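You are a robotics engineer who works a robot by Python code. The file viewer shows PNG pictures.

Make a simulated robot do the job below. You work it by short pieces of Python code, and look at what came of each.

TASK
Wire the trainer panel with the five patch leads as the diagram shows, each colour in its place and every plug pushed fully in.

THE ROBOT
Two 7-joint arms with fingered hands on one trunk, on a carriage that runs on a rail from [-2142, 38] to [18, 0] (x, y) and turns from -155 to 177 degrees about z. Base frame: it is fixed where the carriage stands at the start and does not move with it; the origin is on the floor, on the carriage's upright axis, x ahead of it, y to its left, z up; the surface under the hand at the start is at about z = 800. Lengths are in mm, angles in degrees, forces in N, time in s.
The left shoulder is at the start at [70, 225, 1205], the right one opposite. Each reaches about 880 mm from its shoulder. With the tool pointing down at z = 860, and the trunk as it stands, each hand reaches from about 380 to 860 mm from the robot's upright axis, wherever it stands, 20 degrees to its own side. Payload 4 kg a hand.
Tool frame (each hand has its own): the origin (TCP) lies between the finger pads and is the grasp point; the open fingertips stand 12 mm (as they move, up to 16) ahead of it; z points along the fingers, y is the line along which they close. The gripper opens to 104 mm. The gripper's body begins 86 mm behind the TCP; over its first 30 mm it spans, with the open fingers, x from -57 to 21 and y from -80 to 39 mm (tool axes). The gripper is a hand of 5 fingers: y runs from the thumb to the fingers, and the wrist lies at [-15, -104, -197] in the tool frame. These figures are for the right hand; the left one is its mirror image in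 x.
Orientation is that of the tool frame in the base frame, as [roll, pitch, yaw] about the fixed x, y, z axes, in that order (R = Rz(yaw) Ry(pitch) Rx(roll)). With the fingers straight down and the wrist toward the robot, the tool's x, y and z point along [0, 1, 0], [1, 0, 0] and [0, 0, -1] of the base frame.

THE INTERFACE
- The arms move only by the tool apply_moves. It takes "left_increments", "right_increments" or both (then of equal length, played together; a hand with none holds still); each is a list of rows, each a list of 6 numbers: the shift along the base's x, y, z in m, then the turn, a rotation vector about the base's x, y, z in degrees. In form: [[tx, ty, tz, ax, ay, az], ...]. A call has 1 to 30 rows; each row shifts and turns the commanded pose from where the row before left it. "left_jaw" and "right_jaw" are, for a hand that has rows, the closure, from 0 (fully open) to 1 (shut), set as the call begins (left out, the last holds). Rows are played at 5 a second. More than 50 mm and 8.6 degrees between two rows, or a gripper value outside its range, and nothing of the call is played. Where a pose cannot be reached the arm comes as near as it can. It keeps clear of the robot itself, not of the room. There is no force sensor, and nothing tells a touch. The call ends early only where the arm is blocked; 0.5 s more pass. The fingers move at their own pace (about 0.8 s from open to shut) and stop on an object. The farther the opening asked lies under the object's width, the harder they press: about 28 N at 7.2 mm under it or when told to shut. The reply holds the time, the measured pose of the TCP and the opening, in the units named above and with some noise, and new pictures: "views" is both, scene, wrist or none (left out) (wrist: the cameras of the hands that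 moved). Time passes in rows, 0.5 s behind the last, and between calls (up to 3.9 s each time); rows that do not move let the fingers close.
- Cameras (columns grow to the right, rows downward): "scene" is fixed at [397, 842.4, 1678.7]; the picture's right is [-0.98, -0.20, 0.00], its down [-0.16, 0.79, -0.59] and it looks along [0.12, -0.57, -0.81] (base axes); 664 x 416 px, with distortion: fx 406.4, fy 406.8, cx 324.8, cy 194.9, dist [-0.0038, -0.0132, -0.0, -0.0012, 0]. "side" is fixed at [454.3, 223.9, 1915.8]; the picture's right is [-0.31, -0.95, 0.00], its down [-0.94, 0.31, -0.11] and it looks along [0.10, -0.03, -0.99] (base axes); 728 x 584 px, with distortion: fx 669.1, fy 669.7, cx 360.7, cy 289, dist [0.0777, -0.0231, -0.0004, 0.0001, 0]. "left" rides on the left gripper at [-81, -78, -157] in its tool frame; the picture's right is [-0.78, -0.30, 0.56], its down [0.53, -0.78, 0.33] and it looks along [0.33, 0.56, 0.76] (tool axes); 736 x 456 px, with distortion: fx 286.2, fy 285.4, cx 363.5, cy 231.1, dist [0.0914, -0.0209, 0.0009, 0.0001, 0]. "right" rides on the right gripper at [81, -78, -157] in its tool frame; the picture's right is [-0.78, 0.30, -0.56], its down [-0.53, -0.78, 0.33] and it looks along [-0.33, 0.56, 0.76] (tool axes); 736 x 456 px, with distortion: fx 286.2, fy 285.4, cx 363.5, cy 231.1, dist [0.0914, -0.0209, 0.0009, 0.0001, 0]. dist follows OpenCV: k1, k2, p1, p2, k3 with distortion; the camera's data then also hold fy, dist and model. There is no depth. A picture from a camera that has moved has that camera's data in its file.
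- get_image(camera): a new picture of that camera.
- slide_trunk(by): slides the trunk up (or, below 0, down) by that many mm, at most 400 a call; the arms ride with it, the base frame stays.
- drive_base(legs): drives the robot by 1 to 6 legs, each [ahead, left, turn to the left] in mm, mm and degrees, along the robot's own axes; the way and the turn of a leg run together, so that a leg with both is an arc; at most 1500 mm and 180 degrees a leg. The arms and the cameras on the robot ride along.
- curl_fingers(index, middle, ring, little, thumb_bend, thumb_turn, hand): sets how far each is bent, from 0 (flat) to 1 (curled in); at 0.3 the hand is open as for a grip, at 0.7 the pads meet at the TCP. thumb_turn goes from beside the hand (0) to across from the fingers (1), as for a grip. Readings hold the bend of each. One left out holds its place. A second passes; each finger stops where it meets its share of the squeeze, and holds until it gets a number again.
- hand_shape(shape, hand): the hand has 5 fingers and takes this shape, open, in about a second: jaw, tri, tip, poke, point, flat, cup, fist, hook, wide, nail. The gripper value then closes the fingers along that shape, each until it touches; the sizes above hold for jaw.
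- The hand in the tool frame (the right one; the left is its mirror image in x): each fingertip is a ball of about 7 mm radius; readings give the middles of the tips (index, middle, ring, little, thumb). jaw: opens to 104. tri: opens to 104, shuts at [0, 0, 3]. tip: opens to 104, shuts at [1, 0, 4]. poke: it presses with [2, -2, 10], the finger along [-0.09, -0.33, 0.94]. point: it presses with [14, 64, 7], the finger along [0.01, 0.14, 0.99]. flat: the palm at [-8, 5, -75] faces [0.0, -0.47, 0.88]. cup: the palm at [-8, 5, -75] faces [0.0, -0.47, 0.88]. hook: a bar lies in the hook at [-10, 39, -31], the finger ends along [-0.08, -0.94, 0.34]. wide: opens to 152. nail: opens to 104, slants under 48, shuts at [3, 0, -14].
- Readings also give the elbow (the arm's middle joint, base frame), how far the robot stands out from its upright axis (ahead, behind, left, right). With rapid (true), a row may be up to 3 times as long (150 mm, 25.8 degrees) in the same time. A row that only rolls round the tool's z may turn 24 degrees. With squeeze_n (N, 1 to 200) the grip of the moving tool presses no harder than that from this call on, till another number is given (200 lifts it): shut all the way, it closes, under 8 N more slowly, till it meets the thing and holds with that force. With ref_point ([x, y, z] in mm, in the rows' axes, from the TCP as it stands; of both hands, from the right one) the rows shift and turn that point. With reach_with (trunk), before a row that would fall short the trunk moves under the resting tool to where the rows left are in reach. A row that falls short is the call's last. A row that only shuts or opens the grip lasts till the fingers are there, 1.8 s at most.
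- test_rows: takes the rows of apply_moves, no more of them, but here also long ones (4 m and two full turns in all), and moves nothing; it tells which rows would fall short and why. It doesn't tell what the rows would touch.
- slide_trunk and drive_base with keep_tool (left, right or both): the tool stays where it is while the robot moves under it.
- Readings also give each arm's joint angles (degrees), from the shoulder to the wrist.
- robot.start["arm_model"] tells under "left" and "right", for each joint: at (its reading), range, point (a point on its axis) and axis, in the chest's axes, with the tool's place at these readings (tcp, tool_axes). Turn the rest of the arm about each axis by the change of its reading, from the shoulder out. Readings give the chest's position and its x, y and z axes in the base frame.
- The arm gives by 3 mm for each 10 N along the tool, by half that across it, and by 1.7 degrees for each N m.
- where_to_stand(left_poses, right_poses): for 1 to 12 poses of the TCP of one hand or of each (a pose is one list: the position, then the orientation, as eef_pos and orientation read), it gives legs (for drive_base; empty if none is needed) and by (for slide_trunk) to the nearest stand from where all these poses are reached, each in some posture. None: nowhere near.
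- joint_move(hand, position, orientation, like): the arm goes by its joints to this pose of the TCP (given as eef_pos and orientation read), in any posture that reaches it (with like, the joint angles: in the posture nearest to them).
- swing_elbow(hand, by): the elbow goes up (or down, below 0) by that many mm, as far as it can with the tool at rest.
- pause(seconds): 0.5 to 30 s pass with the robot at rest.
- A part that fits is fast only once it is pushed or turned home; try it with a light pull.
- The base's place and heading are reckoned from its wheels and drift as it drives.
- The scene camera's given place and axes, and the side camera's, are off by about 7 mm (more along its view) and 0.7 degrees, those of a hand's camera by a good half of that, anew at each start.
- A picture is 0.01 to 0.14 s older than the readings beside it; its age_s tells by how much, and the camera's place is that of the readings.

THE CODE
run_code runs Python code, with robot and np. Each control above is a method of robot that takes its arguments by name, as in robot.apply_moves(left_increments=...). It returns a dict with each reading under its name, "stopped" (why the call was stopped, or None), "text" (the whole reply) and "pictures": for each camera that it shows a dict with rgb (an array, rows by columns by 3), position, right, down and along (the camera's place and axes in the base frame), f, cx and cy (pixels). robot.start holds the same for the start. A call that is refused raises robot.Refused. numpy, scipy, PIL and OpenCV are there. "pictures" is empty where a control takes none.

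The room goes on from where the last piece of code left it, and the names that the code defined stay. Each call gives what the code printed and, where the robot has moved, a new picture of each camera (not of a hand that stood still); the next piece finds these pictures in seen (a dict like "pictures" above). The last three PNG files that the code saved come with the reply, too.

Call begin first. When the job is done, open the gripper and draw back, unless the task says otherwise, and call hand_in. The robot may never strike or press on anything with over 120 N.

Request:
begin()

```text
The code runs in /workdir/runs/start0.
clock: 0.0
left_eef_pos: [345.5, 365.9, 1118.6]
left_orientation: [-180.0, 0.0, 90.0]
left_width: 103.6
left_shape: jaw
left_bend: [0.3, 0.3, 0.3, 0.3, 0.3, 0.97]
left_fingertips: [[-7.2, 58.1, 2.3], [11.2, 58.9, 4.1], [28.6, 60.0, 0.0], [42.3, 57.2, -19.5], [-0.3, -58.2, 1.2]]
left_joint angles: [52.7, 119.0, -35.3, 141.4, 95.5, -58.0, 36.9]
left_elbow: [-45.0, 529.8, 1312.3]
right_eef_pos: [520.1, 40.2, 1047.7]
right_orientation: [179.9, 0.0, 90.0]
right_width: 103.9
right_shape: jaw
right_bend: [0.3, 0.3, 0.3, 0.3, 0.3, 0.97]
right_fingertips: [[6.9, 57.2, 2.0], [-11.3, 59.2, 4.0], [-27.7, 58.4, 0.0], [-43.2, 56.5, -19.2], [-1.0, -58.8, 1.8]]
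right_joint angles: [98.6, 15.3, -92.1, 106.4, -119.0, 88.7, -88.0]
right_elbow: [400.8, -296.5, 1255.2]
trunk travel left (down, up): [-700.0, 240.0]
robot x, y, heading: [1.4, -0.8, -0.3]
stands out: [595.0, 2364.0, 607.0, 350.0]
chest position: [0.2, -0.0, 1205.0]
chest axes: [[1.0, 0.0, 0.0], [0.0, 1.0, 0.0], [0.0, 0.0, 1.0]]
at 0 s; pictures: scene, right, left, side
```

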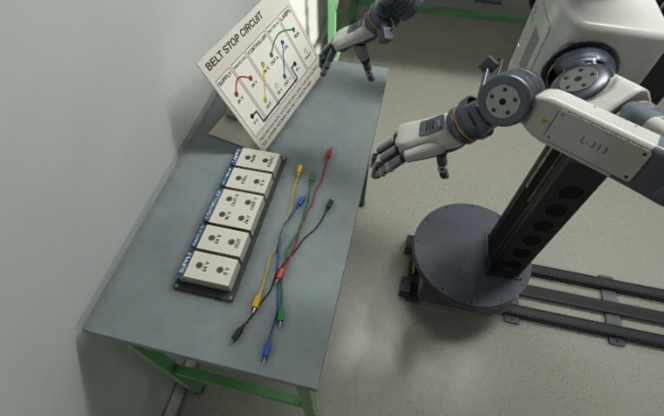

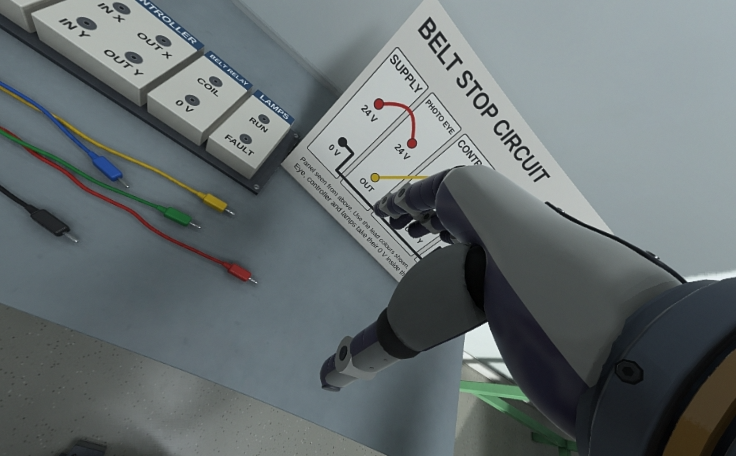

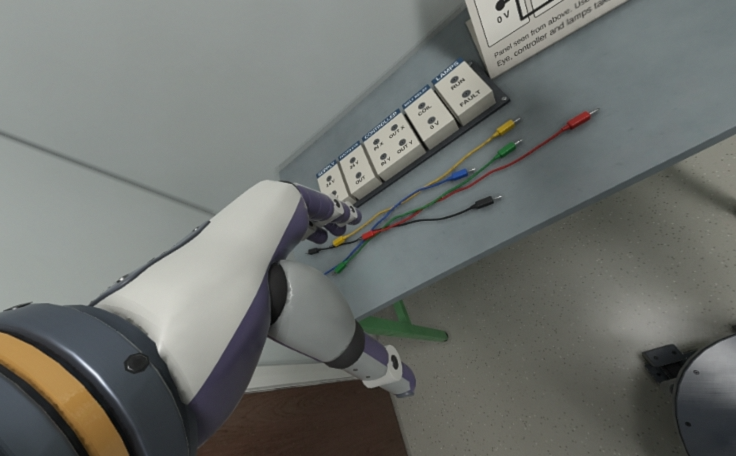

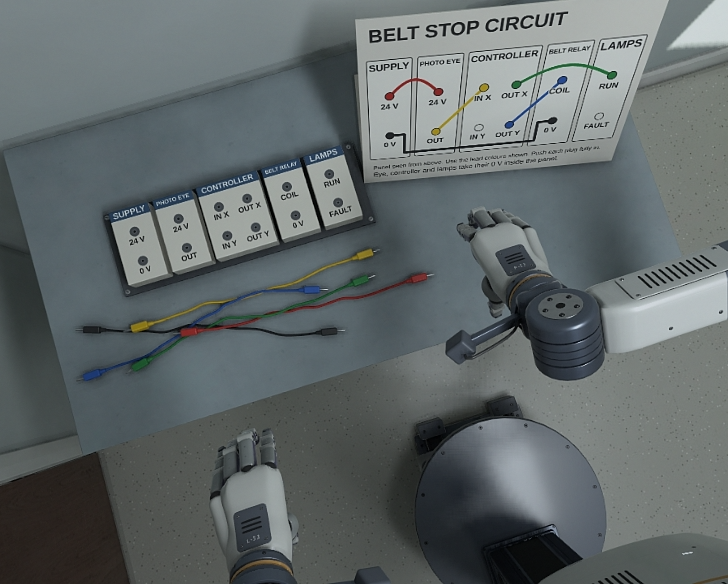

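```python
import cv2, numpy as np, json
from PIL import Image
print(robot.start.keys())
P=robot.start['pictures']
for k,v in P.items():
    print(k,{a:(b if a!='rgb' else b.shape) for a,b in v.items()})
print(robot.start['arm_model'])
def crop(pic,x0,y0,x1,y1,s,name):
    im=pic['rgb'] if isinstance(pic,dict) else pic
    c=cv2.resize(np.ascontiguousarray(im[y0:y1,x0:x1]),None,fx=s,fy=s,interpolation=cv2.INTER_CUBIC)
    Image.fromarray(c).save(name)
crop(P['side'],350,0,680,200,4,'a.png')
crop(P['side'],60,130,450,400,3.5,'b.png')
crop(P['scene'],150,130,370,380,4,'c.png')
```

```text
dict_keys(['stopped', 'text', 'clock', 'left_eef_pos', 'left_orientation', 'left_width', 'left_shape', 'left_bend', 'left_fingertips', 'left_joint angles', 'left_elbow', 'right_eef_pos', 'right_orientation', 'right_width', 'right_shape', 'right_bend', 'right_fingertips', 'right_joint angles', 'right_elbow', 'trunk travel left (down, up)', 'robot x, y, heading', 'stands out', 'chest position', 'chest axes', 'pictures', 'arm_model'])
scene {'position': array([ 397. ,  842.4, 1678.7]), 'right': array([-0.9793, -0.2025,  0.    ]), 'down': array([-0.1641,  0.7936, -0.5859]), 'along': array([ 0.1186, -0.5737, -0.8104]), 'f': 406.4, 'cx': 324.8, 'cy': 194.9, 'fy': 406.8, 'dist': array([-0.0038, -0.0132, -0.    , -0.0012,  0.    ]), 'model': 'radial', 'age_s': 0.076, 'rgb': (416, 664, 3)}
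right {'position': array([ 442.1,  120.4, 1206. ]), 'right': array([ 0.2956, -0.7771,  0.5556]), 'down': array([-0.7775, -0.5335, -0.3329]), 'along': array([ 0.5551, -0.3336, -0.7619]), 'f': 286.2, 'cx': 363.5, 'cy': 231.1, 'fy': 285.4, 'dist': array([ 0.0914, -0.0209,  0.0009,  0.0001,  0.    ]), 'model': 'radial', 'age_s': 0.093, 'rgb': (456, 736, 3)}
left {'position': array([ 268.9,  283.1, 1275.6]), 'right': array([-0.2959, -0.776 , -0.5571]), 'down': array([-0.7775,  0.5344, -0.3314]), 'along': array([ 0.5549,  0.335 , -0.7615]), 'f': 286.2, 'cx': 363.5, 'cy': 231.1, 'fy': 285.4, 'dist': array([ 0.0914, -0.0209,  0.0009,  0.0001,  0.    ]), 'model': 'radial', 'age_s': 0.062, 'rgb': (456, 736, 3)}
side {'position': array([ 454.3,  223.9, 1915.8]), 'right': array([-0.3114, -0.9503,  0.    ]), 'down': array([-0.9447,  0.3096, -0.1079]), 'along': array([ 0.1025, -0.0336, -0.9942]), 'f': 669.1, 'cx': 360.7, 'cy': 289.0, 'fy': 669.7, 'dist': array([ 0.0777, -0.0231, -0.0004,  0.0001,  0.    ]), 'model': 'radial', 'age_s': 0.084, 'rgb': (584, 728, 3)}
{'left': {'at': [52.72, 118.96, -35.34, 141.42, 95.55, -57.98, 36.94], 'range': [[-66.0, 170.0], [-23.0, 147.0], [-147.0, 147.0], [2.0, 144.0], [-164.0, 164.0], [-115.0, 115.0], [-172.0, 172.0]], 'point': [[70.0, 155.0, 0.0], [70.0, 225.0, 0.0], [30.7, 314.2, 29.9], [-43.1, 528.1, 106.6], [54.2, 491.2, 114.0], [241.5, 380.4, 110.6], [274.6, 380.4, 66.7]], 'axis': [[0.0, -1.0, 0.0], [0.6056, 0.0, 0.7957], [0.3853, -0.875, -0.2932], [0.2176, 0.395, -0.8926], [-0.8604, 0.5093, 0.0156], [-0.4796, -0.7992, -0.3622], [-0.6021, -0.0005, 0.7984]], 'slides': [False, False, False, False, False, False, False], 'tcp': [346.0, 365.5, -86.6], 'tool_axes': [[-0.0002, 1.0, 0.0005], [1.0, 0.0002, 0.0004], [0.0004, 0.0005, -1.0]]}, 'right': {'at':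 [98.58, 15.32, -92.13, 106.42, -118.99, 88.74, -88.01], 'range': [[-66.0, 170.0], [-23.0, 147.0], [-147.0, 147.0], [2.0, 144.0], [-164.0, 164.0], [-115.0, 115.0], [-172.0, 172.0]], 'point': [[70.0, -155.0, 0.0], [70.0, -225.0, 0.0], [167.2, -252.0, 14.7], [399.6, -295.6, 49.0], [418.0, -192.9, 47.8], [415.0, 24.5, 39.5], [448.1, 24.5, -4.4]], 'axis': [[0.0, -1.0, 0.0], [0.1491, 0.0, -0.9888], [0.9537, -0.2643, 0.1438], [-0.1393, 0.0359, 0.9896], [-0.0137, 0.9992, -0.0382], [-0.7986, -0.0339, -0.601], [0.6013, -0.0003, -0.799]], 'slides': [False, False, False, False, False, False, False], 'tcp': [519.3, 39.5, -157.8], 'tool_axes': [[0.0009, 1.0, 0.0003], [1.0, -0.0009, -0.0006], [-0.0006, 0.0003, -1.0]]}}
at 0 s; pictures: a.png, b.png, c.png
```

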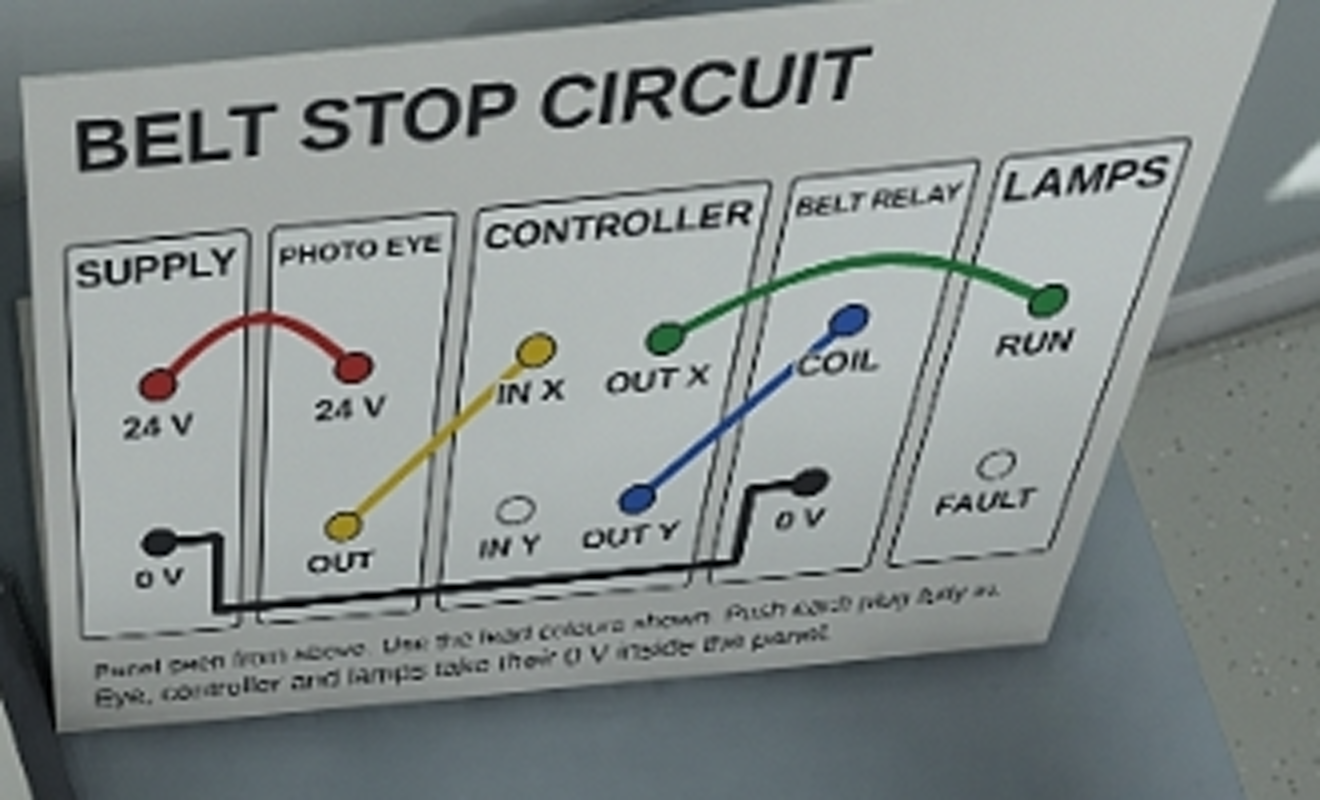

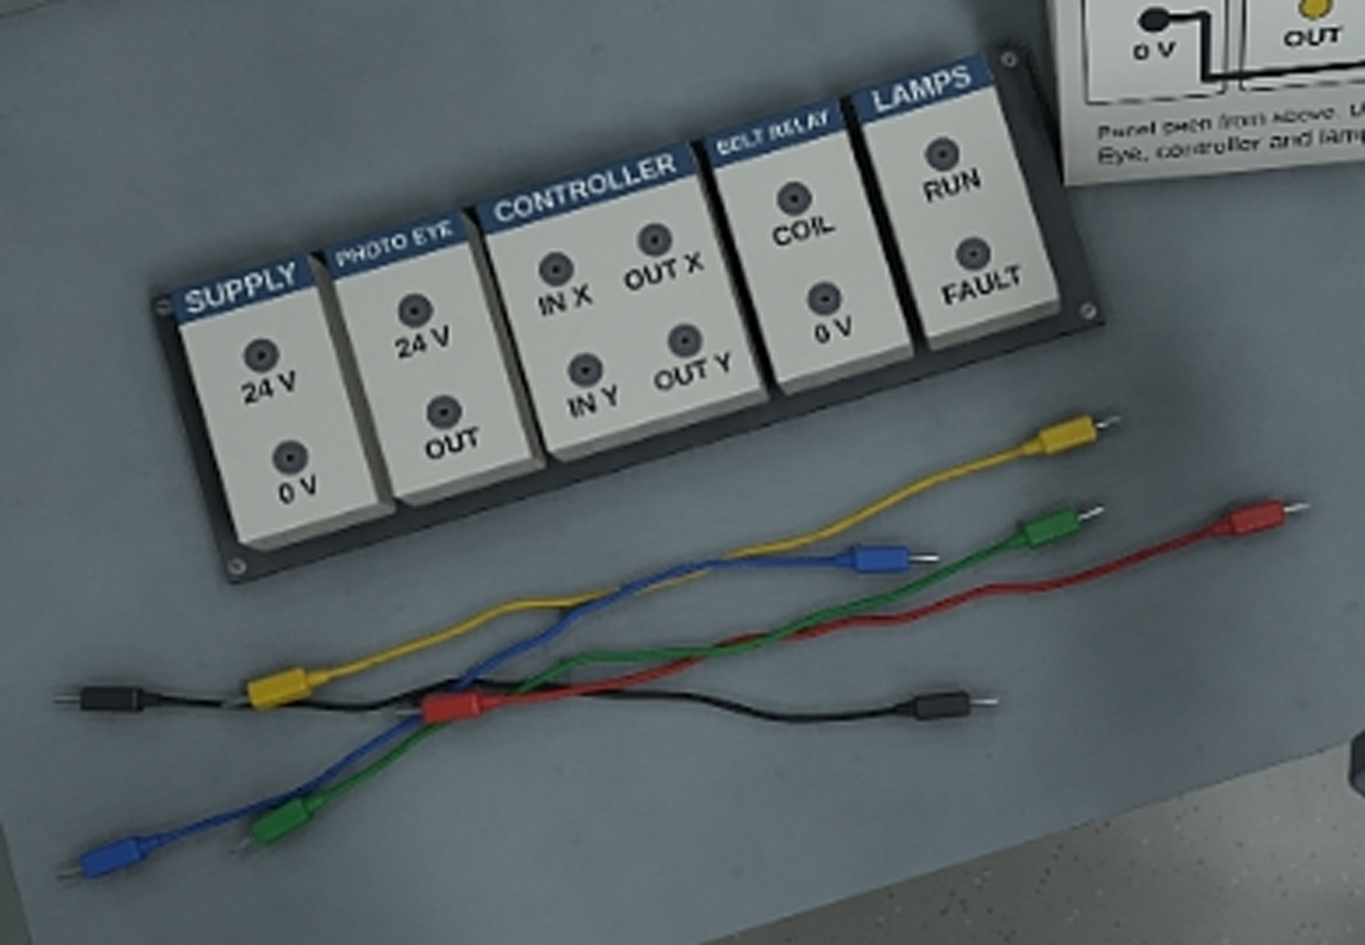

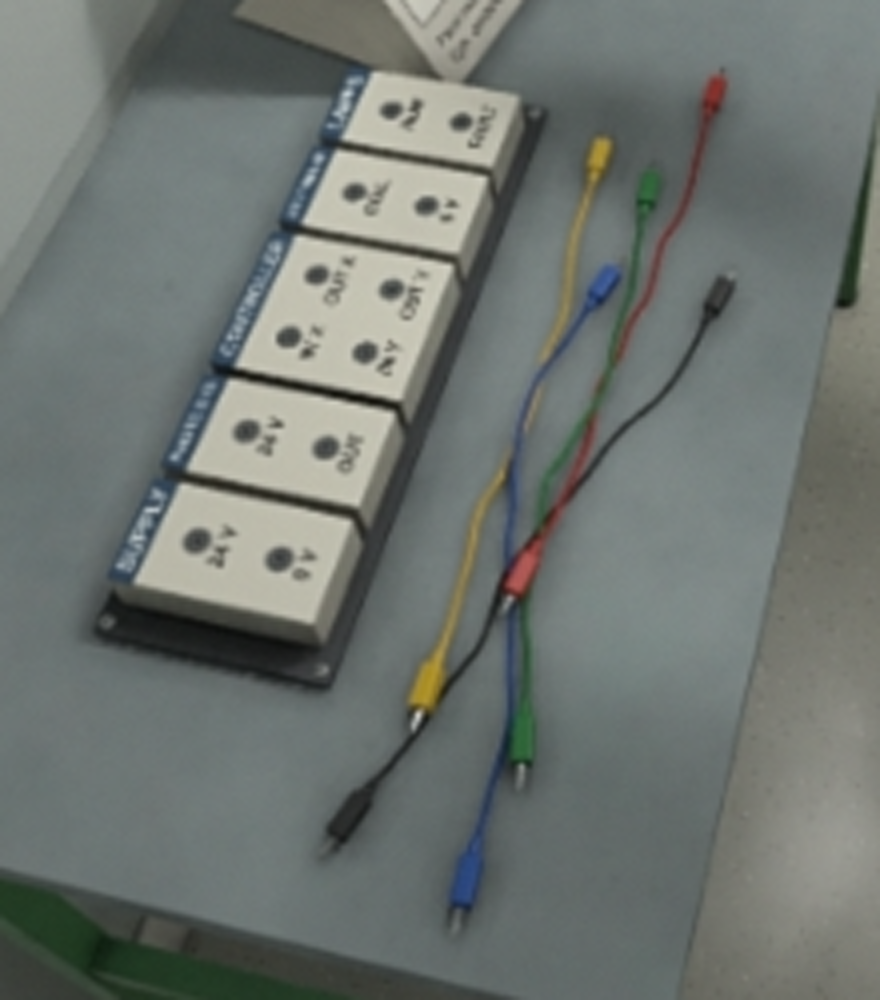

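```python
from scipy.spatial.transform import Rotation as Rot
def K(p): return np.array([[p['f'],0,p['cx']],[0,p['fy'],p['cy']],[0,0,1.]])
def Rc(p):
    M=np.array([p['right'],p['down'],p['along']],float)
    u,s,vt=np.linalg.svd(M); return u@vt
def ray(p,uv):
    n=cv2.undistortPointsIter(np.array([[uv]],float),K(p),np.array(p['dist'],float),None,None,(3,50,1e-9))[0,0]
    d=Rc(p).T@np.array([n[0],n[1],1.]); return np.array(p['position'],float),d/np.linalg.norm(d)
def proj(p,X):
    X=np.atleast_2d(np.array(X,float))
    Xc=(X-p['position'])@Rc(p).T
    uv,_=cv2.projectPoints(Xc,np.zeros(3),np.zeros(3),K(p),np.array(p['dist'],float))
    return uv[:,0,:]
def onz(p,uv,z):
    o,d=ray(p,uv); return o+d*(z-o[2])/d[2]
def tri(obs):
    A=np.zeros((3,3));b=np.zeros(3);rs=[]
    for p,uv in obs:
        o,d=ray(p,uv);M=np.eye(3)-np.outer(d,d);A+=M;b+=M@o;rs.append((o,M))
    X=np.linalg.solve(A,b)
    return X,[round(float(np.linalg.norm(M@(X-o))),1) for o,M in rs]
np.set_printoptions(precision=1,suppress=True,linewidth=160)
def sb(x,y): return (60+(x+.5)/3.5-.5,130+(y+.5)/3.5-.5)
def sc(x,y): return (150+(x+.5)/4-.5,130+(y+.5)/4-.5)
S_side={'S24':sb(261,355),'S0':sb(290,457),'P24':sb(414,310),'POUT':sb(443,412),'INX':sb(555,269),'INY':sb(585,370),'OUTX':sb(654,240),'OUTY':sb(685,340),'COIL':sb(793,198),'R0':sb(824,298),'RUN':sb(942,154),'FAULT':sb(973,253)}
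S_scene={'S24':sc(198,541),'S0':sc(279,559),'P24':sc(246,431),'POUT':sc(326,447),'INX':sc(288,337),'INY':sc(365,352),'OUTX':sc(317,274),'OUTY':sc(391,289),'COIL':sc(354,192),'R0':sc(427,205),'RUN':sc(391,110),'FAULT':sc(461,122)}
for k in S_side: print(k,*tri([(P['side'],S_side[k]),(P['scene'],S_scene[k])]))
pl={'yR':(sb(1068,435),sc(599,154)),'gR':(sb(1052,526),sc(649,188)),'rR':(sb(1257,517),sc(715,92)),'bR':(sb(880,559),sc(603,286)),'kR':(sb(942,705),sc(719,294)),
'yL':(sb(279,689),sc(427,684)),'gL':(sb(280,822),sc(523,737)),'rL':(sb(452,707),sc(522,574)),'bL':(sb(110,858),sc(466,884)),'kL':(sb(111,699),sc(349,818))}
for k,(a,b) in pl.items(): print(k,*tri([(P['side'],a),(P['scene'],b)]))
crop(P['right'],0,0,320,300,4,'a.png')
crop(P['left'],290,40,620,290,4,'b.png')
```

```text
S24 [760.1 502.2 850.5] [5.5, 5.5]
S0 [711.4 503.3 850.3] [5.0, 5.0]
P24 [758.9 430.3 851.4] [5.3, 5.3]
POUT [709.2 431.4 852.1] [5.3, 5.3]
INX [757.3 363.6 852.1] [5.3, 5.3]
INY [708.  364.4 852.1] [5.3, 5.3]
OUTX [755.6 316.2 853.5] [5.5, 5.5]
OUTY [707.2 316.9 852. ] [5.3, 5.3]
COIL [754.4 249.5 853.5] [5.8, 5.8]
R0 [705.1 250.2 853.4] [6.0, 6.0]
RUN [752.8 177.7 853.7] [5.8, 5.8]
FAULT [703.8 178.5 853.7] [6.0, 6.0]
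yR [614.6 161.7 821.9] [5.8, 5.8]
gR [575.5 182.3 820. ] [6.3, 6.3]
rR [549.1  89.3 820.6] [6.6, 6.6]
bR [587.  264.1 816. ] [5.7, 5.7]
kR [511.9 257.4 819.3] [5.9, 5.9]
yL [616.1 546.1 821.9] [4.7, 4.7]
gL [557.2 563.2 819.6] [4.8, 4.8]
rL [582.6 473.  823. ] [5.1, 5.1]
bL [566.3 642.1 815. ] [4.8, 4.8]
kL [636.5 622.2 814.5] [5.0, 5.0]
at 0 s; pictures: a.png, b.png
```

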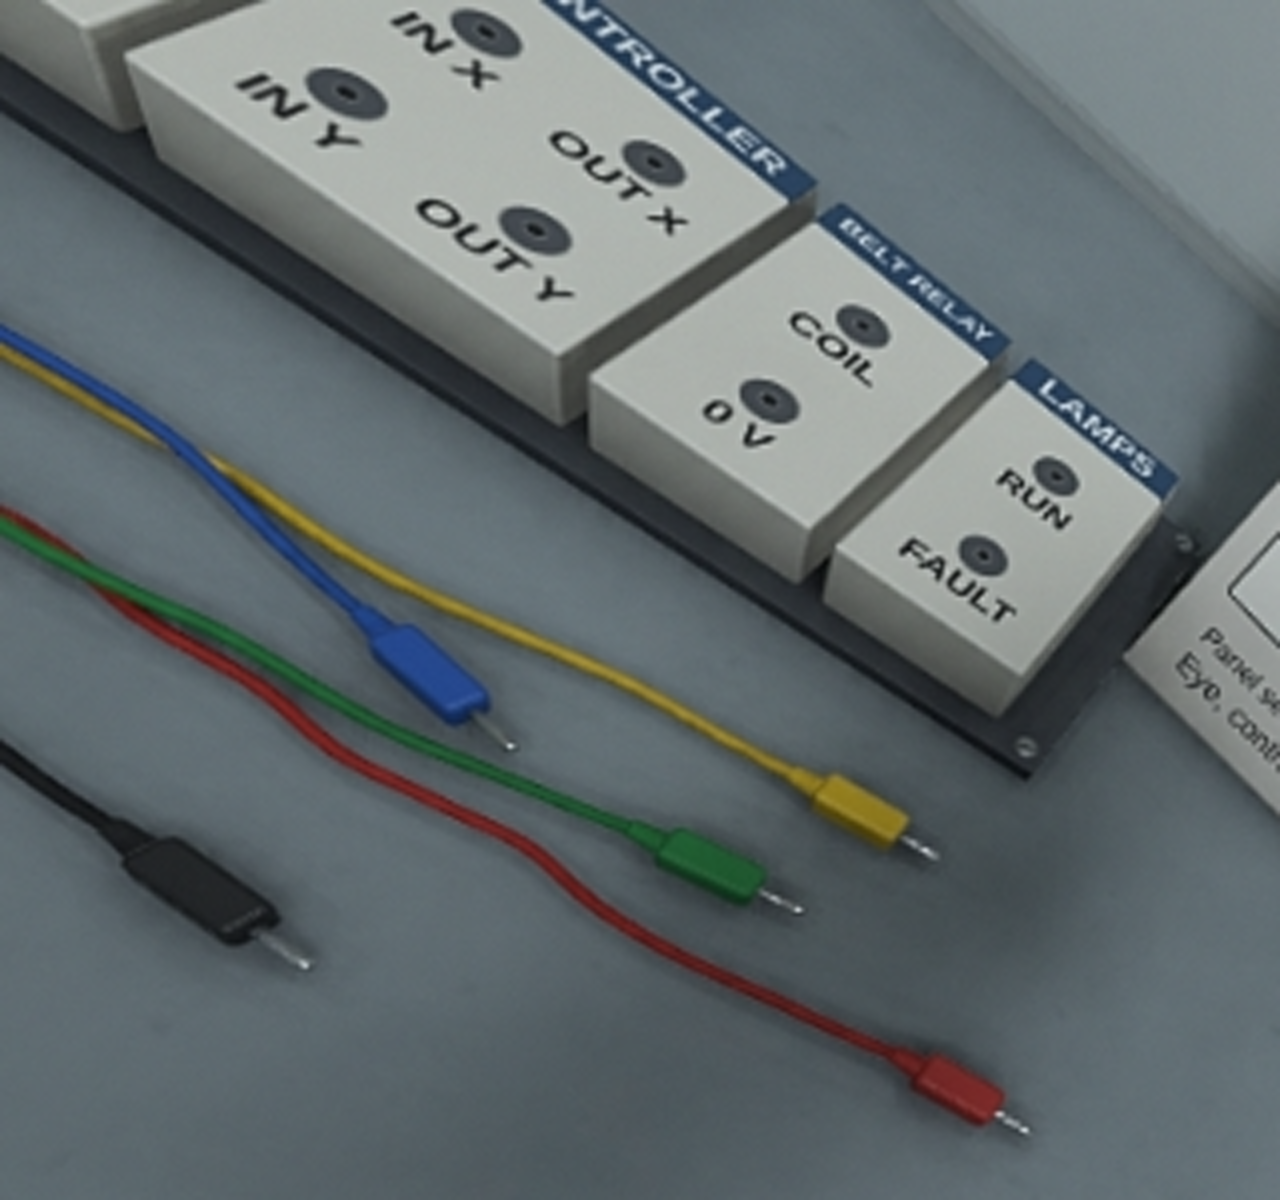

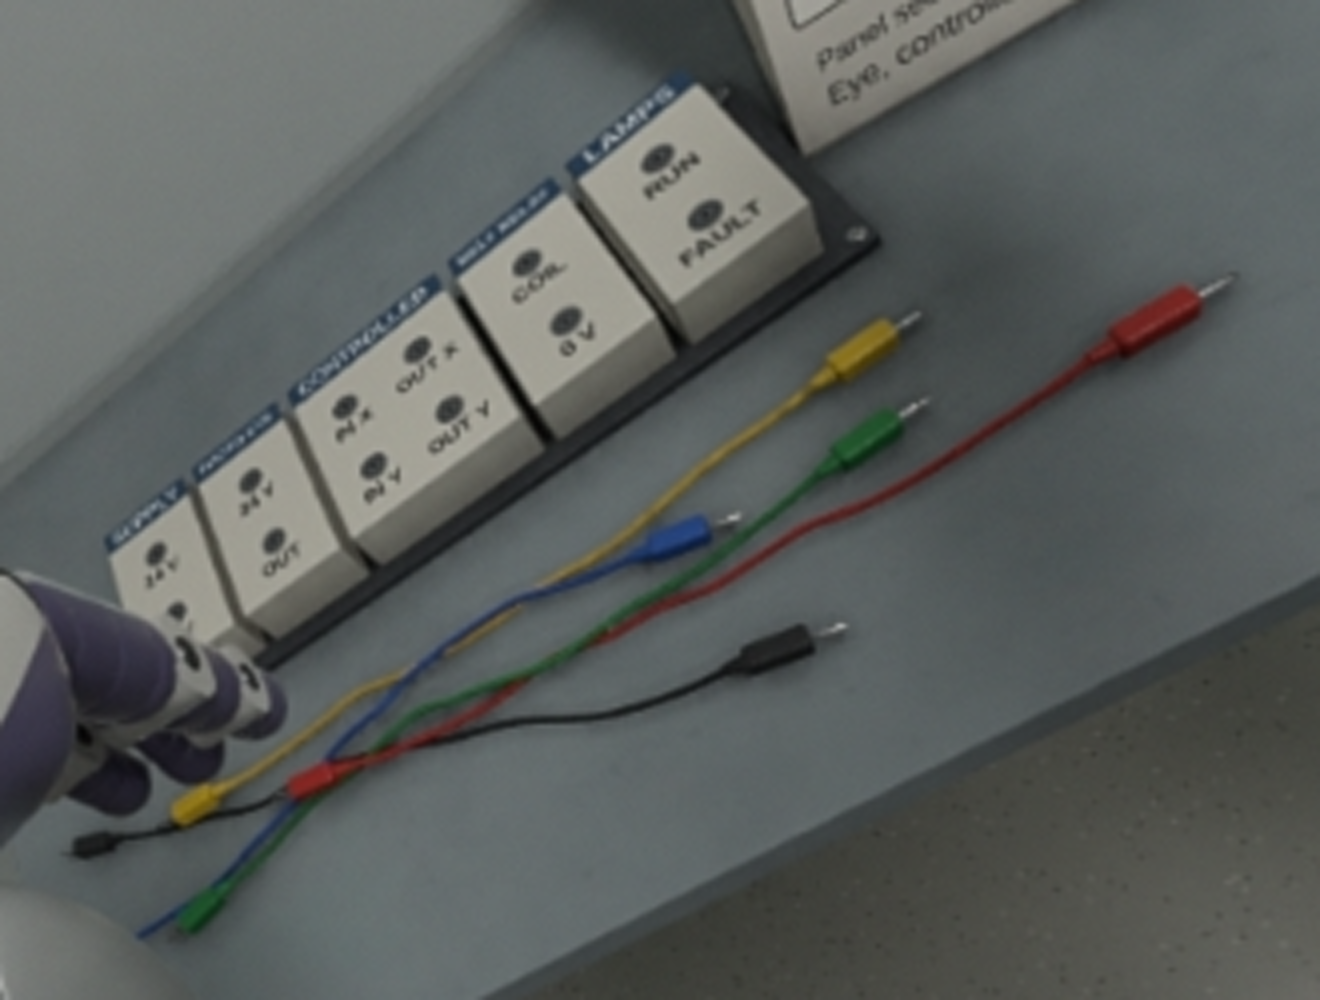

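```python
import time
def show(r,h='left'):
    print(h,r[h+'_eef_pos'],r[h+'_orientation'],'w',r[h+'_width'],r[h+'_shape'],'bend',r[h+'_bend'],'\n  tips',r[h+'_fingertips'],'\n  q',r[h+'_joint angles'],'stopped',r['stopped'],'t',r['clock'])
r=robot.hand_shape(shape='tip',hand='left'); show(r); print(r['text'])
ims=[]
for j in [0.6,0.8,0.88,1.0]:
    r=robot.apply_moves(left_increments=[[0]*6]*3,left_jaw=j,views='wrist'); show(r)
    ims.append(r['pictures']['left']['rgb'][100:400,200:500])
r=robot.hand_shape(shape='nail',hand='left'); show(r)
for j in [0.6,0.8,0.88,1.0]:
    r=robot.apply_moves(left_increments=[[0]*6]*3,left_jaw=j,views='wrist'); show(r)
    ims.append(r['pictures']['left']['rgb'][100:400,200:500])
Image.fromarray(np.vstack([np.hstack(ims[:4]),np.hstack(ims[4:])])).save('a.png')
```

```text
left [345.4, 366.0, 1118.7] [-180.0, 0.0, 90.0] w 103.3 tip bend [0.31, 0.9, 0.92, 0.92, 0.3, 0.97] 
  tips [[-0.6, 57.9, 3.5], [9.2, -3.9, -42.0], [24.9, -8.2, -49.9], [36.0, -10.1, -55.2], [-0.3, -58.2, 1.2]] 
  q [52.7, 119.0, -35.3, 141.4, 95.5, -58.0, 37.0] stopped None t 0.9
clock: 0.9
left_eef_pos: [345.4, 366.0, 1118.7]
left_orientation: [-180.0, 0.0, 90.0]
left_width: 103.3
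left_shape: tip
left_bend: [0.31, 0.9, 0.92, 0.92, 0.3, 0.97]
left_fingertips: [[-0.6, 57.9, 3.5], [9.2, -3.9, -42.0], [24.9, -8.2, -49.9], [36.0, -10.1, -55.2], [-0.3, -58.2, 1.2]]
left_joint angles: [52.7, 119.0, -35.3, 141.4, 95.5, -58.0, 37.0]
left_elbow: [-45.0, 529.8, 1312.3]
right_eef_pos: [520.0, 40.2, 1047.7]
right_orientation: [179.9, 0.0, 90.0]
right_width: 103.9
right_shape: jaw
right_bend: [0.3, 0.3, 0.3, 0.3, 0.3, 0.97]
right_fingertips: [[6.9, 57.2, 2.0], [-11.3, 59.2, 4.0], [-27.7, 58.4, 0.0], [-43.2, 56.5, -19.2], [-1.0, -58.8, 1.8]]
right_joint angles: [98.6, 15.3, -92.1, 106.4, -119.0, 88.7, -88.0]
right_elbow: [400.8, -296.5, 1255.2]
trunk travel left (down, up): [-700.0, 240.0]
robot x, y, heading: [1.4, -0.8, -0.3]
stands out: [595.0, 2364.0, 607.0, 350.0]
chest position: [0.2, -0.0, 1205.0]
chest axes: [[1.0, 0.0, 0.0], [0.0, 1.0, 0.0], [0.0, 0.0, 1.0]]
left [345.5, 365.9, 1118.7] [-180.0, 0.0, 90.0] w 41.6 tip bend [0.54, 0.93, 0.95, 0.96, 0.55, 1.0] 
  tips [[-0.3, 27.8, 4.2], [9.0, -4.1, -47.6], [25.6, -6.5, -54.5], [36.8, -7.5, -62.1], [1.1, -29.0, 3.6]] 
  q [52.7, 119.0, -35.3, 141.4, 95.5, -58.0, 36.9] stopped None t 3.0
left [345.5, 365.9, 1118.7] [-180.0, 0.0, 90.0] w 20.0 tip bend [0.62, 0.93, 0.95, 0.96, 0.62, 1.0] 
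  tips [[-0.1, 16.7, 3.3], [9.0, -4.1, -47.6], [25.6, -6.5, -54.5], [36.8, -7.5, -62.1], [0.1, -18.1, 3.2]] 
  q [52.7, 119.0, -35.3, 141.4, 95.5, -58.0, 36.9] stopped None t 4.5
left [345.5, 365.9, 1118.7] [-180.0, 0.0, 90.0] w 13.6 tip bend [0.66, 0.93, 0.95, 0.96, 0.65, 1.0] 
  tips [[-0.8, 13.1, 3.9], [9.0, -4.1, -47.6], [25.6, -6.5, -54.5], [36.8, -7.7, -60.5], [-0.7, -13.8, 3.0]] 
  q [52.7, 119.0, -35.3, 141.4, 95.5, -58.0, 36.9] stopped None t 5.8
left [345.5, 365.9, 1118.7] [-180.0, 0.0, 90.0] w 0.2 tip bend [0.71, 0.97, 0.99, 1.0, 0.7, 1.0] 
  tips [[-2.6, 4.3, 4.2], [8.4, -3.4, -54.0], [24.8, -6.8, -61.4], [35.7, -8.1, -66.9], [4.1, -2.3, 1.7]] 
  q [52.7, 119.0, -35.3, 141.4, 95.5, -58.0, 36.9] stopped None t 7.5
left [345.5, 365.9, 1118.6] [-180.0, 0.0, 90.0] w 95.4 nail bend [0.33, 0.93, 0.97, 0.97, 0.33, 0.98] 
  tips [[-0.4, 52.3, 3.5], [8.4, -4.2, -48.1], [25.7, -7.7, -58.2], [35.2, -7.9, -63.3], [0.3, -53.3, 3.9]] 
  q [52.7, 119.0, -35.3, 141.4, 95.5, -58.0, 36.9] stopped None t 8.4
left [345.5, 365.9, 1118.7] [-180.0, 0.0, 90.0] w 42.0 nail bend [0.63, 0.93, 0.95, 0.96, 0.41, 1.0] 
  tips [[-1.4, 28.0, -13.0], [8.4, -4.2, -48.1], [25.5, -7.5, -55.6], [37.0, -7.7, -62.1], [-1.5, -28.5, -16.1]] 
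  q [52.7, 119.0, -35.3, 141.4, 95.5, -58.0, 36.9] stopped None t 10.4
left [345.5, 365.9, 1118.6] [-180.0, 0.0, 90.0] w 20.2 nail bend [0.72, 0.93, 0.95, 0.96, 0.5, 1.0] 
  tips [[-3.1, 18.7, -13.1], [7.5, -4.4, -47.1], [25.5, -7.5, -55.6], [36.1, -8.2, -60.9], [-1.7, -18.2, -13.5]] 
  q [52.7, 119.0, -35.3, 141.4, 95.5, -58.0, 36.9] stopped None t 11.8
left [345.5, 365.9, 1118.7] [-180.0, 0.0, 90.0] w 12.8 nail bend [0.73, 0.93, 0.95, 0.96, 0.5, 1.0] 
  tips [[-3.1, 13.6, -13.4], [9.1, -4.3, -47.3], [25.3, -6.8, -55.7], [36.6, -7.6, -62.4], [-2.8, -14.4, -15.2]] 
  q [52.7, 119.0, -35.3, 141.4, 95.5, -58.0, 36.9] stopped None t 13.2
left [345.5, 365.9, 1118.7] [-180.0, 0.0, 90.0] w 0.2 nail bend [0.77, 0.96, 0.98, 0.99, 0.99, 1.0] 
  tips [[-5.0, 2.6, -14.8], [7.7, -4.2, -50.3], [24.9, -6.9, -59.6], [35.0, -7.9, -64.9], [-2.2, -5.1, -15.3]] 
  q [52.7, 119.0, -35.3, 141.4, 95.5, -58.0, 36.9] stopped None t 14.8
at 15 s; pictures: scene, left, side, a.png
```

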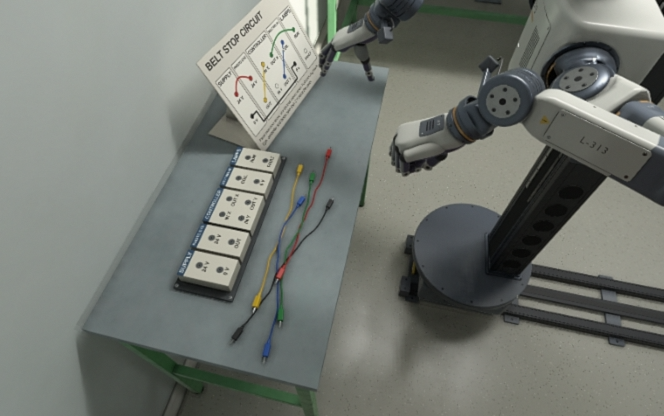

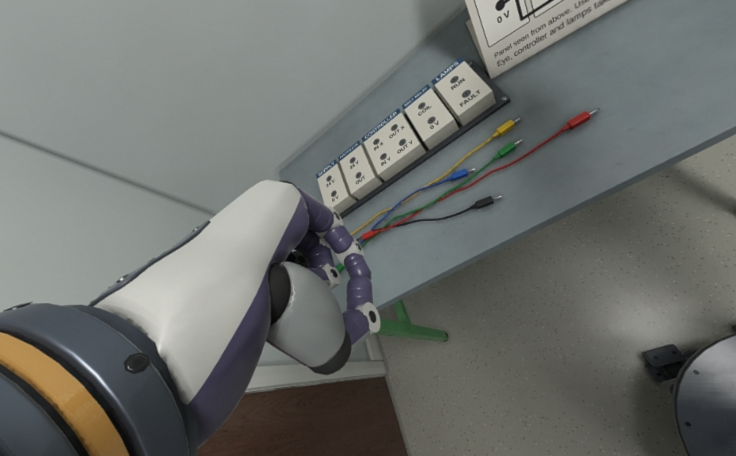

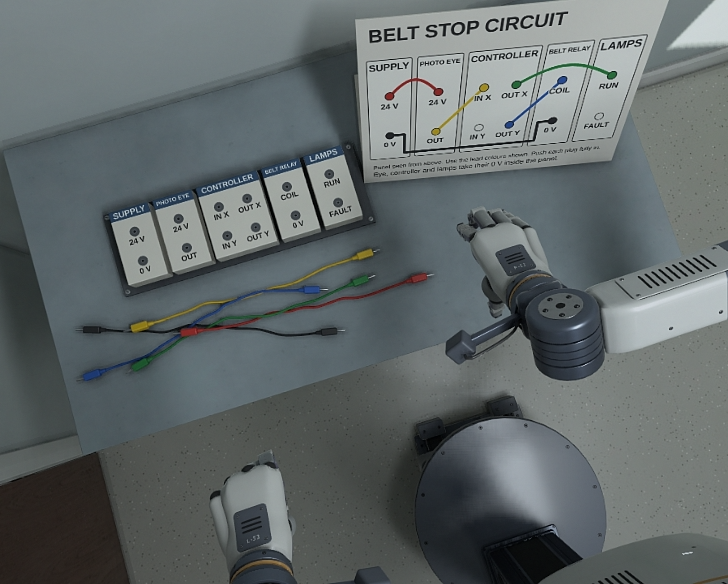

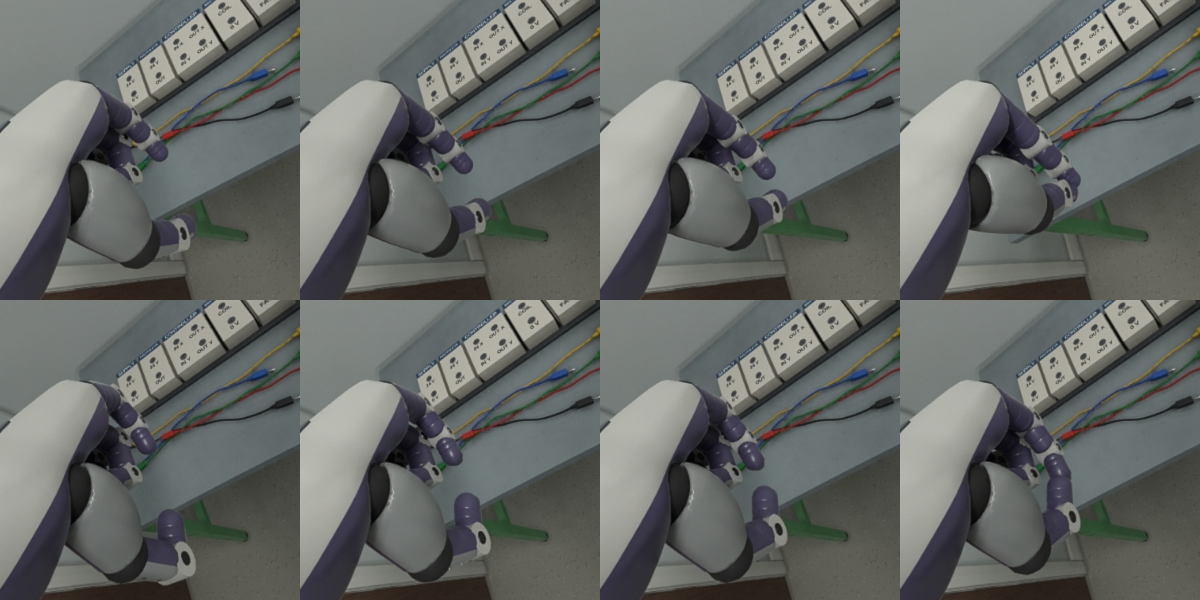

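```python
AM=robot.start['arm_model']
ST={'r':r}
def upd(r):
    ST['r']=r; return r
def Rm(o): return Rot.from_euler('xyz',o,degrees=True).as_matrix()
def eul(R): return Rot.from_matrix(R).as_euler('xyz',degrees=True)
def pose(h,r=None):
    r=r or ST['r']; return np.array(r[h+'_eef_pos'],float),Rm(r[h+'_orientation'])
def rv(a,deg): 
    a=np.array(a,float); return Rot.from_rotvec(a/np.linalg.norm(a)*np.radians(deg)).as_matrix()
def fk(h,q,pts=False):
    m=AM[h];R=np.eye(3);t=np.zeros(3);P_=[];A_=[]
    for i in range(7):
        p=np.array(m['point'][i]);a=np.array(m['axis'][i])
        P_.append(R@p+t);A_.append(R@a)
        Ri=rv(a,q[i]-m['at'][i]); t=t+R@(p-Ri@p); R=R@Ri
    X=R@np.array(m['tcp'])+t; Rt=R@np.array(m['tool_axes']).T
    return (X,Rt,np.array(P_),np.array(A_)) if pts else (X,Rt)
def ik(h,X,R,q0,it=60,margin=4):
    rg=np.array(AM[h]['range']);lo=rg[:,0]+margin;hi=rg[:,1]-margin
    q=np.clip(np.array(q0,float),lo,hi)
    for _ in range(it):
        x,Rt,P_,A_=fk(h,q,True)
        e=np.r_[(X-x)/300,Rot.from_matrix(R@Rt.T).as_rotvec()]
        if np.linalg.norm(e)<1e-3: break
        J=np.vstack([np.cross(A_,x-P_).T/300,A_.T])
        w=np.ones(7)
        for k in range(3):
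            Jw=J*w; dq=np.degrees(w*(Jw.T@np.linalg.solve(Jw@Jw.T+1e-3*np.eye(6),e)))
            bad=((q<=lo)&(dq<0))|((q>=hi)&(dq>0))
            if not (bad&(w>0)).any(): break
            w[bad]=0
        dq*=min(1,20/np.abs(dq).max()); q=np.clip(q+dq,lo,hi)
    x,Rt=fk(h,q); return q,np.linalg.norm(X-x),np.degrees(Rot.from_matrix(R@Rt.T).magnitude())
for h in ['left','right']:
    x,R,P_,A_=fk(h,r[h+'_joint angles'],True); print(h,x,eul(R)); print(np.linalg.norm(P_[3]-P_[1]),np.linalg.norm(P_[5]-P_[3]),R.T@(P_[5]-x),R.T@(P_[6]-x))
r=upd(robot.hand_shape(shape='tip',hand='left'))
r=upd(robot.hand_shape(shape='tip',hand='right'))
# triangulate with hand cameras
def ra(x,y): return ((x+.5)/4-.5,(y+.5)/4-.5)
def lb(x,y): return (290+(x+.5)/4-.5,40+(y+.5)/4-.5)
S_right={'INX':ra(486,32),'INY':ra(346,93),'OUTX':ra(653,162),'OUTY':ra(535,230),'COIL':ra(862,326),'R0':ra(769,400),'RUN':ra(1055,476),'FAULT':ra(982,555)}
S_left={'S24':lb(156,553),'P24':lb(251,479),'POUT':lb(274,540),'INX':lb(346,405),'INY':lb(374,464),'OUTX':lb(417,349),'OUTY':lb(449,408),'COIL':lb(527,263),'R0':lb(566,320),'RUN':lb(657,158),'FAULT':lb(704,214)}
for k in S_right: print(k,*tri([(P['right'],S_right[k]),(P['left'],S_left[k])]),*tri([(P['right'],S_right[k]),(P['left'],S_left[k]),(P['side'],S_side[k]),(P['scene'],S_scene[k])]))
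crop(P['side'],430,190,640,390,5,'a.png')
```

```text
left [346.1 366.  -86.4] [179.9  -0.1  90. ]
340.6241042403775 320.6687560049393 [  15.  -104.4 -197.2] [  15.   -71.3 -153.3]
right [ 519.4   39.9 -157.4] [180.   -0.1  90. ]
340.6193195775466 320.61101026548045 [ -15.  -104.4 -197.2] [ -15.   -71.3 -153.4]
INX [773.1 369.5 843.7] [4.4, 4.4] [758.2 363.9 855.3] [7.5, 3.8, 3.3, 7.3]
INY [723.2 371.  843.2] [4.1, 4.1] [709.3 365.  855.3] [7.5, 3.6, 3.2, 7.5]
OUTX [773.5 322.2 841.9] [4.4, 4.4] [756.5 317.  856.2] [7.3, 4.6, 3.9, 7.3]
OUTY [724.2 323.9 840.5] [4.1, 4.1] [708.2 318.1 855.4] [7.5, 4.6, 3.5, 7.4]
COIL [774.  254.3 839.1] [4.4, 4.4] [755.1 250.8 855.8] [7.1, 5.4, 4.5, 7.3]
R0 [723.9 255.5 838.4] [4.2, 4.2] [706.1 251.7 856. ] [7.4, 5.3, 4.4, 7.8]
RUN [774.8 180.4 836.7] [4.2, 4.2] [753.2 179.8 856.4] [6.8, 5.7, 4.7, 7.3]
FAULT [725.1 181.8 835.1] [3.9, 3.9] [704.5 180.8 856.3] [7.0, 5.9, 4.8, 7.7]
at 17 s; pictures: scene, left, side, a.png
```

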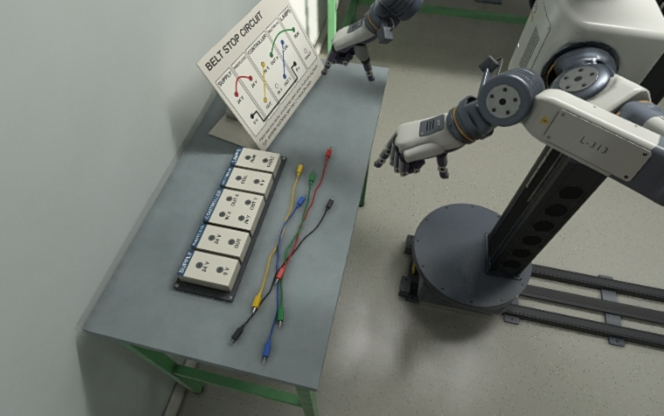

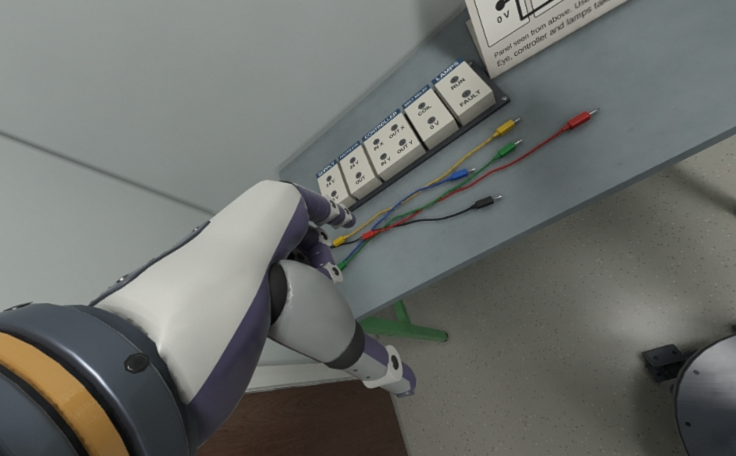

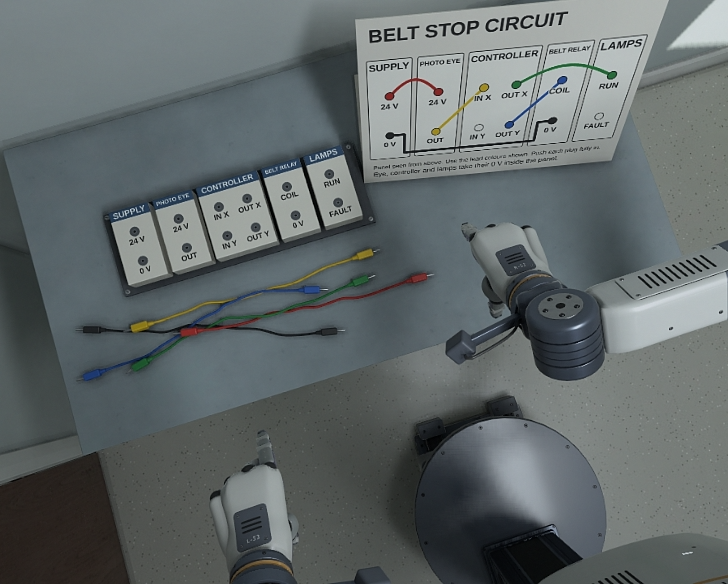

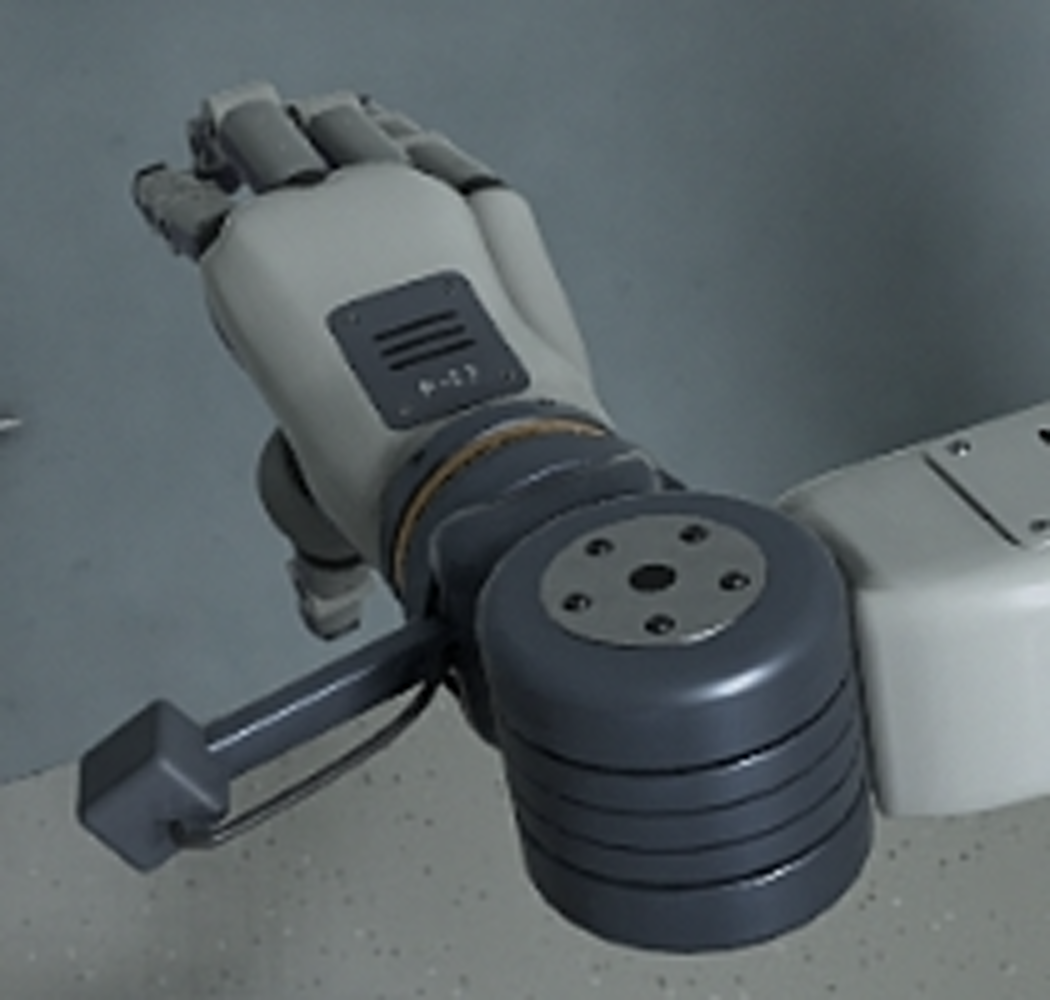

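```python
Z=np.array([0,0,1.])
def hv(deg): return np.array([np.cos(np.radians(deg)),np.sin(np.radians(deg)),0])
def Rtilt(h,udeg,t):
    # index side towards heading udeg; tool z tilted by t towards that heading
    u=hv(udeg);c,s=np.cos(np.radians(t)),np.sin(np.radians(t))
    z=-c*Z+s*u; i=c*u+s*Z; x=-i if h=='left' else i
    return np.column_stack([x,np.cross(z,x),z])
def Rins(h,vdeg,a): return Rtilt(h,vdeg+180,-a)
rng=np.random.default_rng(0)
def tochest(X,R,th,zc):
    Rz=rv(Z,th); return Rz.T@(np.array(X,float)-[0,0,zc]),Rz.T@R
def ikall(h,X,R,th=0,zc=1205):
    # analytic-ish: sweep elbow, solve with numeric ik from several seeds
    x,Rr=tochest(X,R,th,zc); sg=1 if h=='left' else -1
    W=x+Rr@np.array([15*sg,-104.4,-197.2])
    d=np.linalg.norm(W-[70,225*sg,0])
    if d>655: return d,[]
    out=[]
    for s in range(8):
        q0=[rng.uniform(30,100),rng.uniform(0,50),rng.uniform(-90,0),60,rng.uniform(-150,150),rng.uniform(-90,90),rng.uniform(-150,150)]
        q,e,ea=ik(h,x,Rr,q0,40)
        if e<1.5 and ea<1: out.append(q)
    return d,out
t0=time.time()
for nm,X in [('S24',[762,503,860]),('RUN',[756,178,860]),('OUTY',[710,318,860])]:
  for fam,a in [('A',52),('B',-45)]:
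    s=''
    for v in range(-90,121,30):
        R=Rins('left',v,a) if a>0 else Rtilt('left',v,-a)
        d,o=ikall('left',X,R,0,1150)
        s+=f' v{v}: d{d:.0f} n{len(o)} q6={min([abs(q[5]) for q in o]) if o else 0:.0f} |'
    print(nm,fam,s)
print(time.time()-t0)
```

```text
S24 A  v-90: d916 n0 q6=0 | v-60: d858 n0 q6=0 | v-30: d775 n0 q6=0 | v0: d685 n0 q6=0 | v30: d613 n8 q6=17 | v60: d588 n8 q6=20 | v90: d622 n7 q6=10 | v120: d700 n0 q6=0 |
S24 B  v-90: d745 n0 q6=0 | v-60: d656 n0 q6=0 | v-30: d596 n6 q6=12 | v0: d591 n7 q6=8 | v30: d645 n5 q6=57 | v60: d732 n0 q6=0 | v90: d823 n0 q6=0 | v120: d895 n0 q6=0 |
RUN A  v-90: d812 n0 q6=0 | v-60: d733 n0 q6=0 | v-30: d642 n5 q6=61 | v0: d565 n8 q6=12 | v30: d532 n5 q6=26 | v60: d559 n6 q6=54 | v90: d633 n6 q6=67 | v120: d723 n0 q6=0 |
RUN B  v-90: d612 n7 q6=27 | v-60: d546 n6 q6=34 | v-30: d533 n8 q6=57 | v0: d580 n7 q6=73 | v30: d664 n0 q6=0 | v60: d755 n0 q6=0 | v90: d830 n0 q6=0 | v120: d875 n0 q6=0 |
OUTY A  v-90: d797 n0 q6=0 | v-60: d728 n0 q6=0 | v-30: d641 n6 q6=72 | v0: d554 n7 q6=25 | v30: d499 n7 q6=20 | v60: d502 n6 q6=49 | v90: d561 n6 q6=58 | v120: d648 n7 q6=77 |
OUTY B  v-90: d610 n7 q6=37 | v-60: d529 n6 q6=8 | v-30: d492 n1 q6=58 | v0: d516 n7 q6=67 | v30: d589 n7 q6=81 | v60: d681 n0 q6=0 | v90: d764 n0 q6=0 | v120: d822 n0 q6=0 |
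3.249189615249634
at 17 s; pictures: none, as the robot has not moved
```

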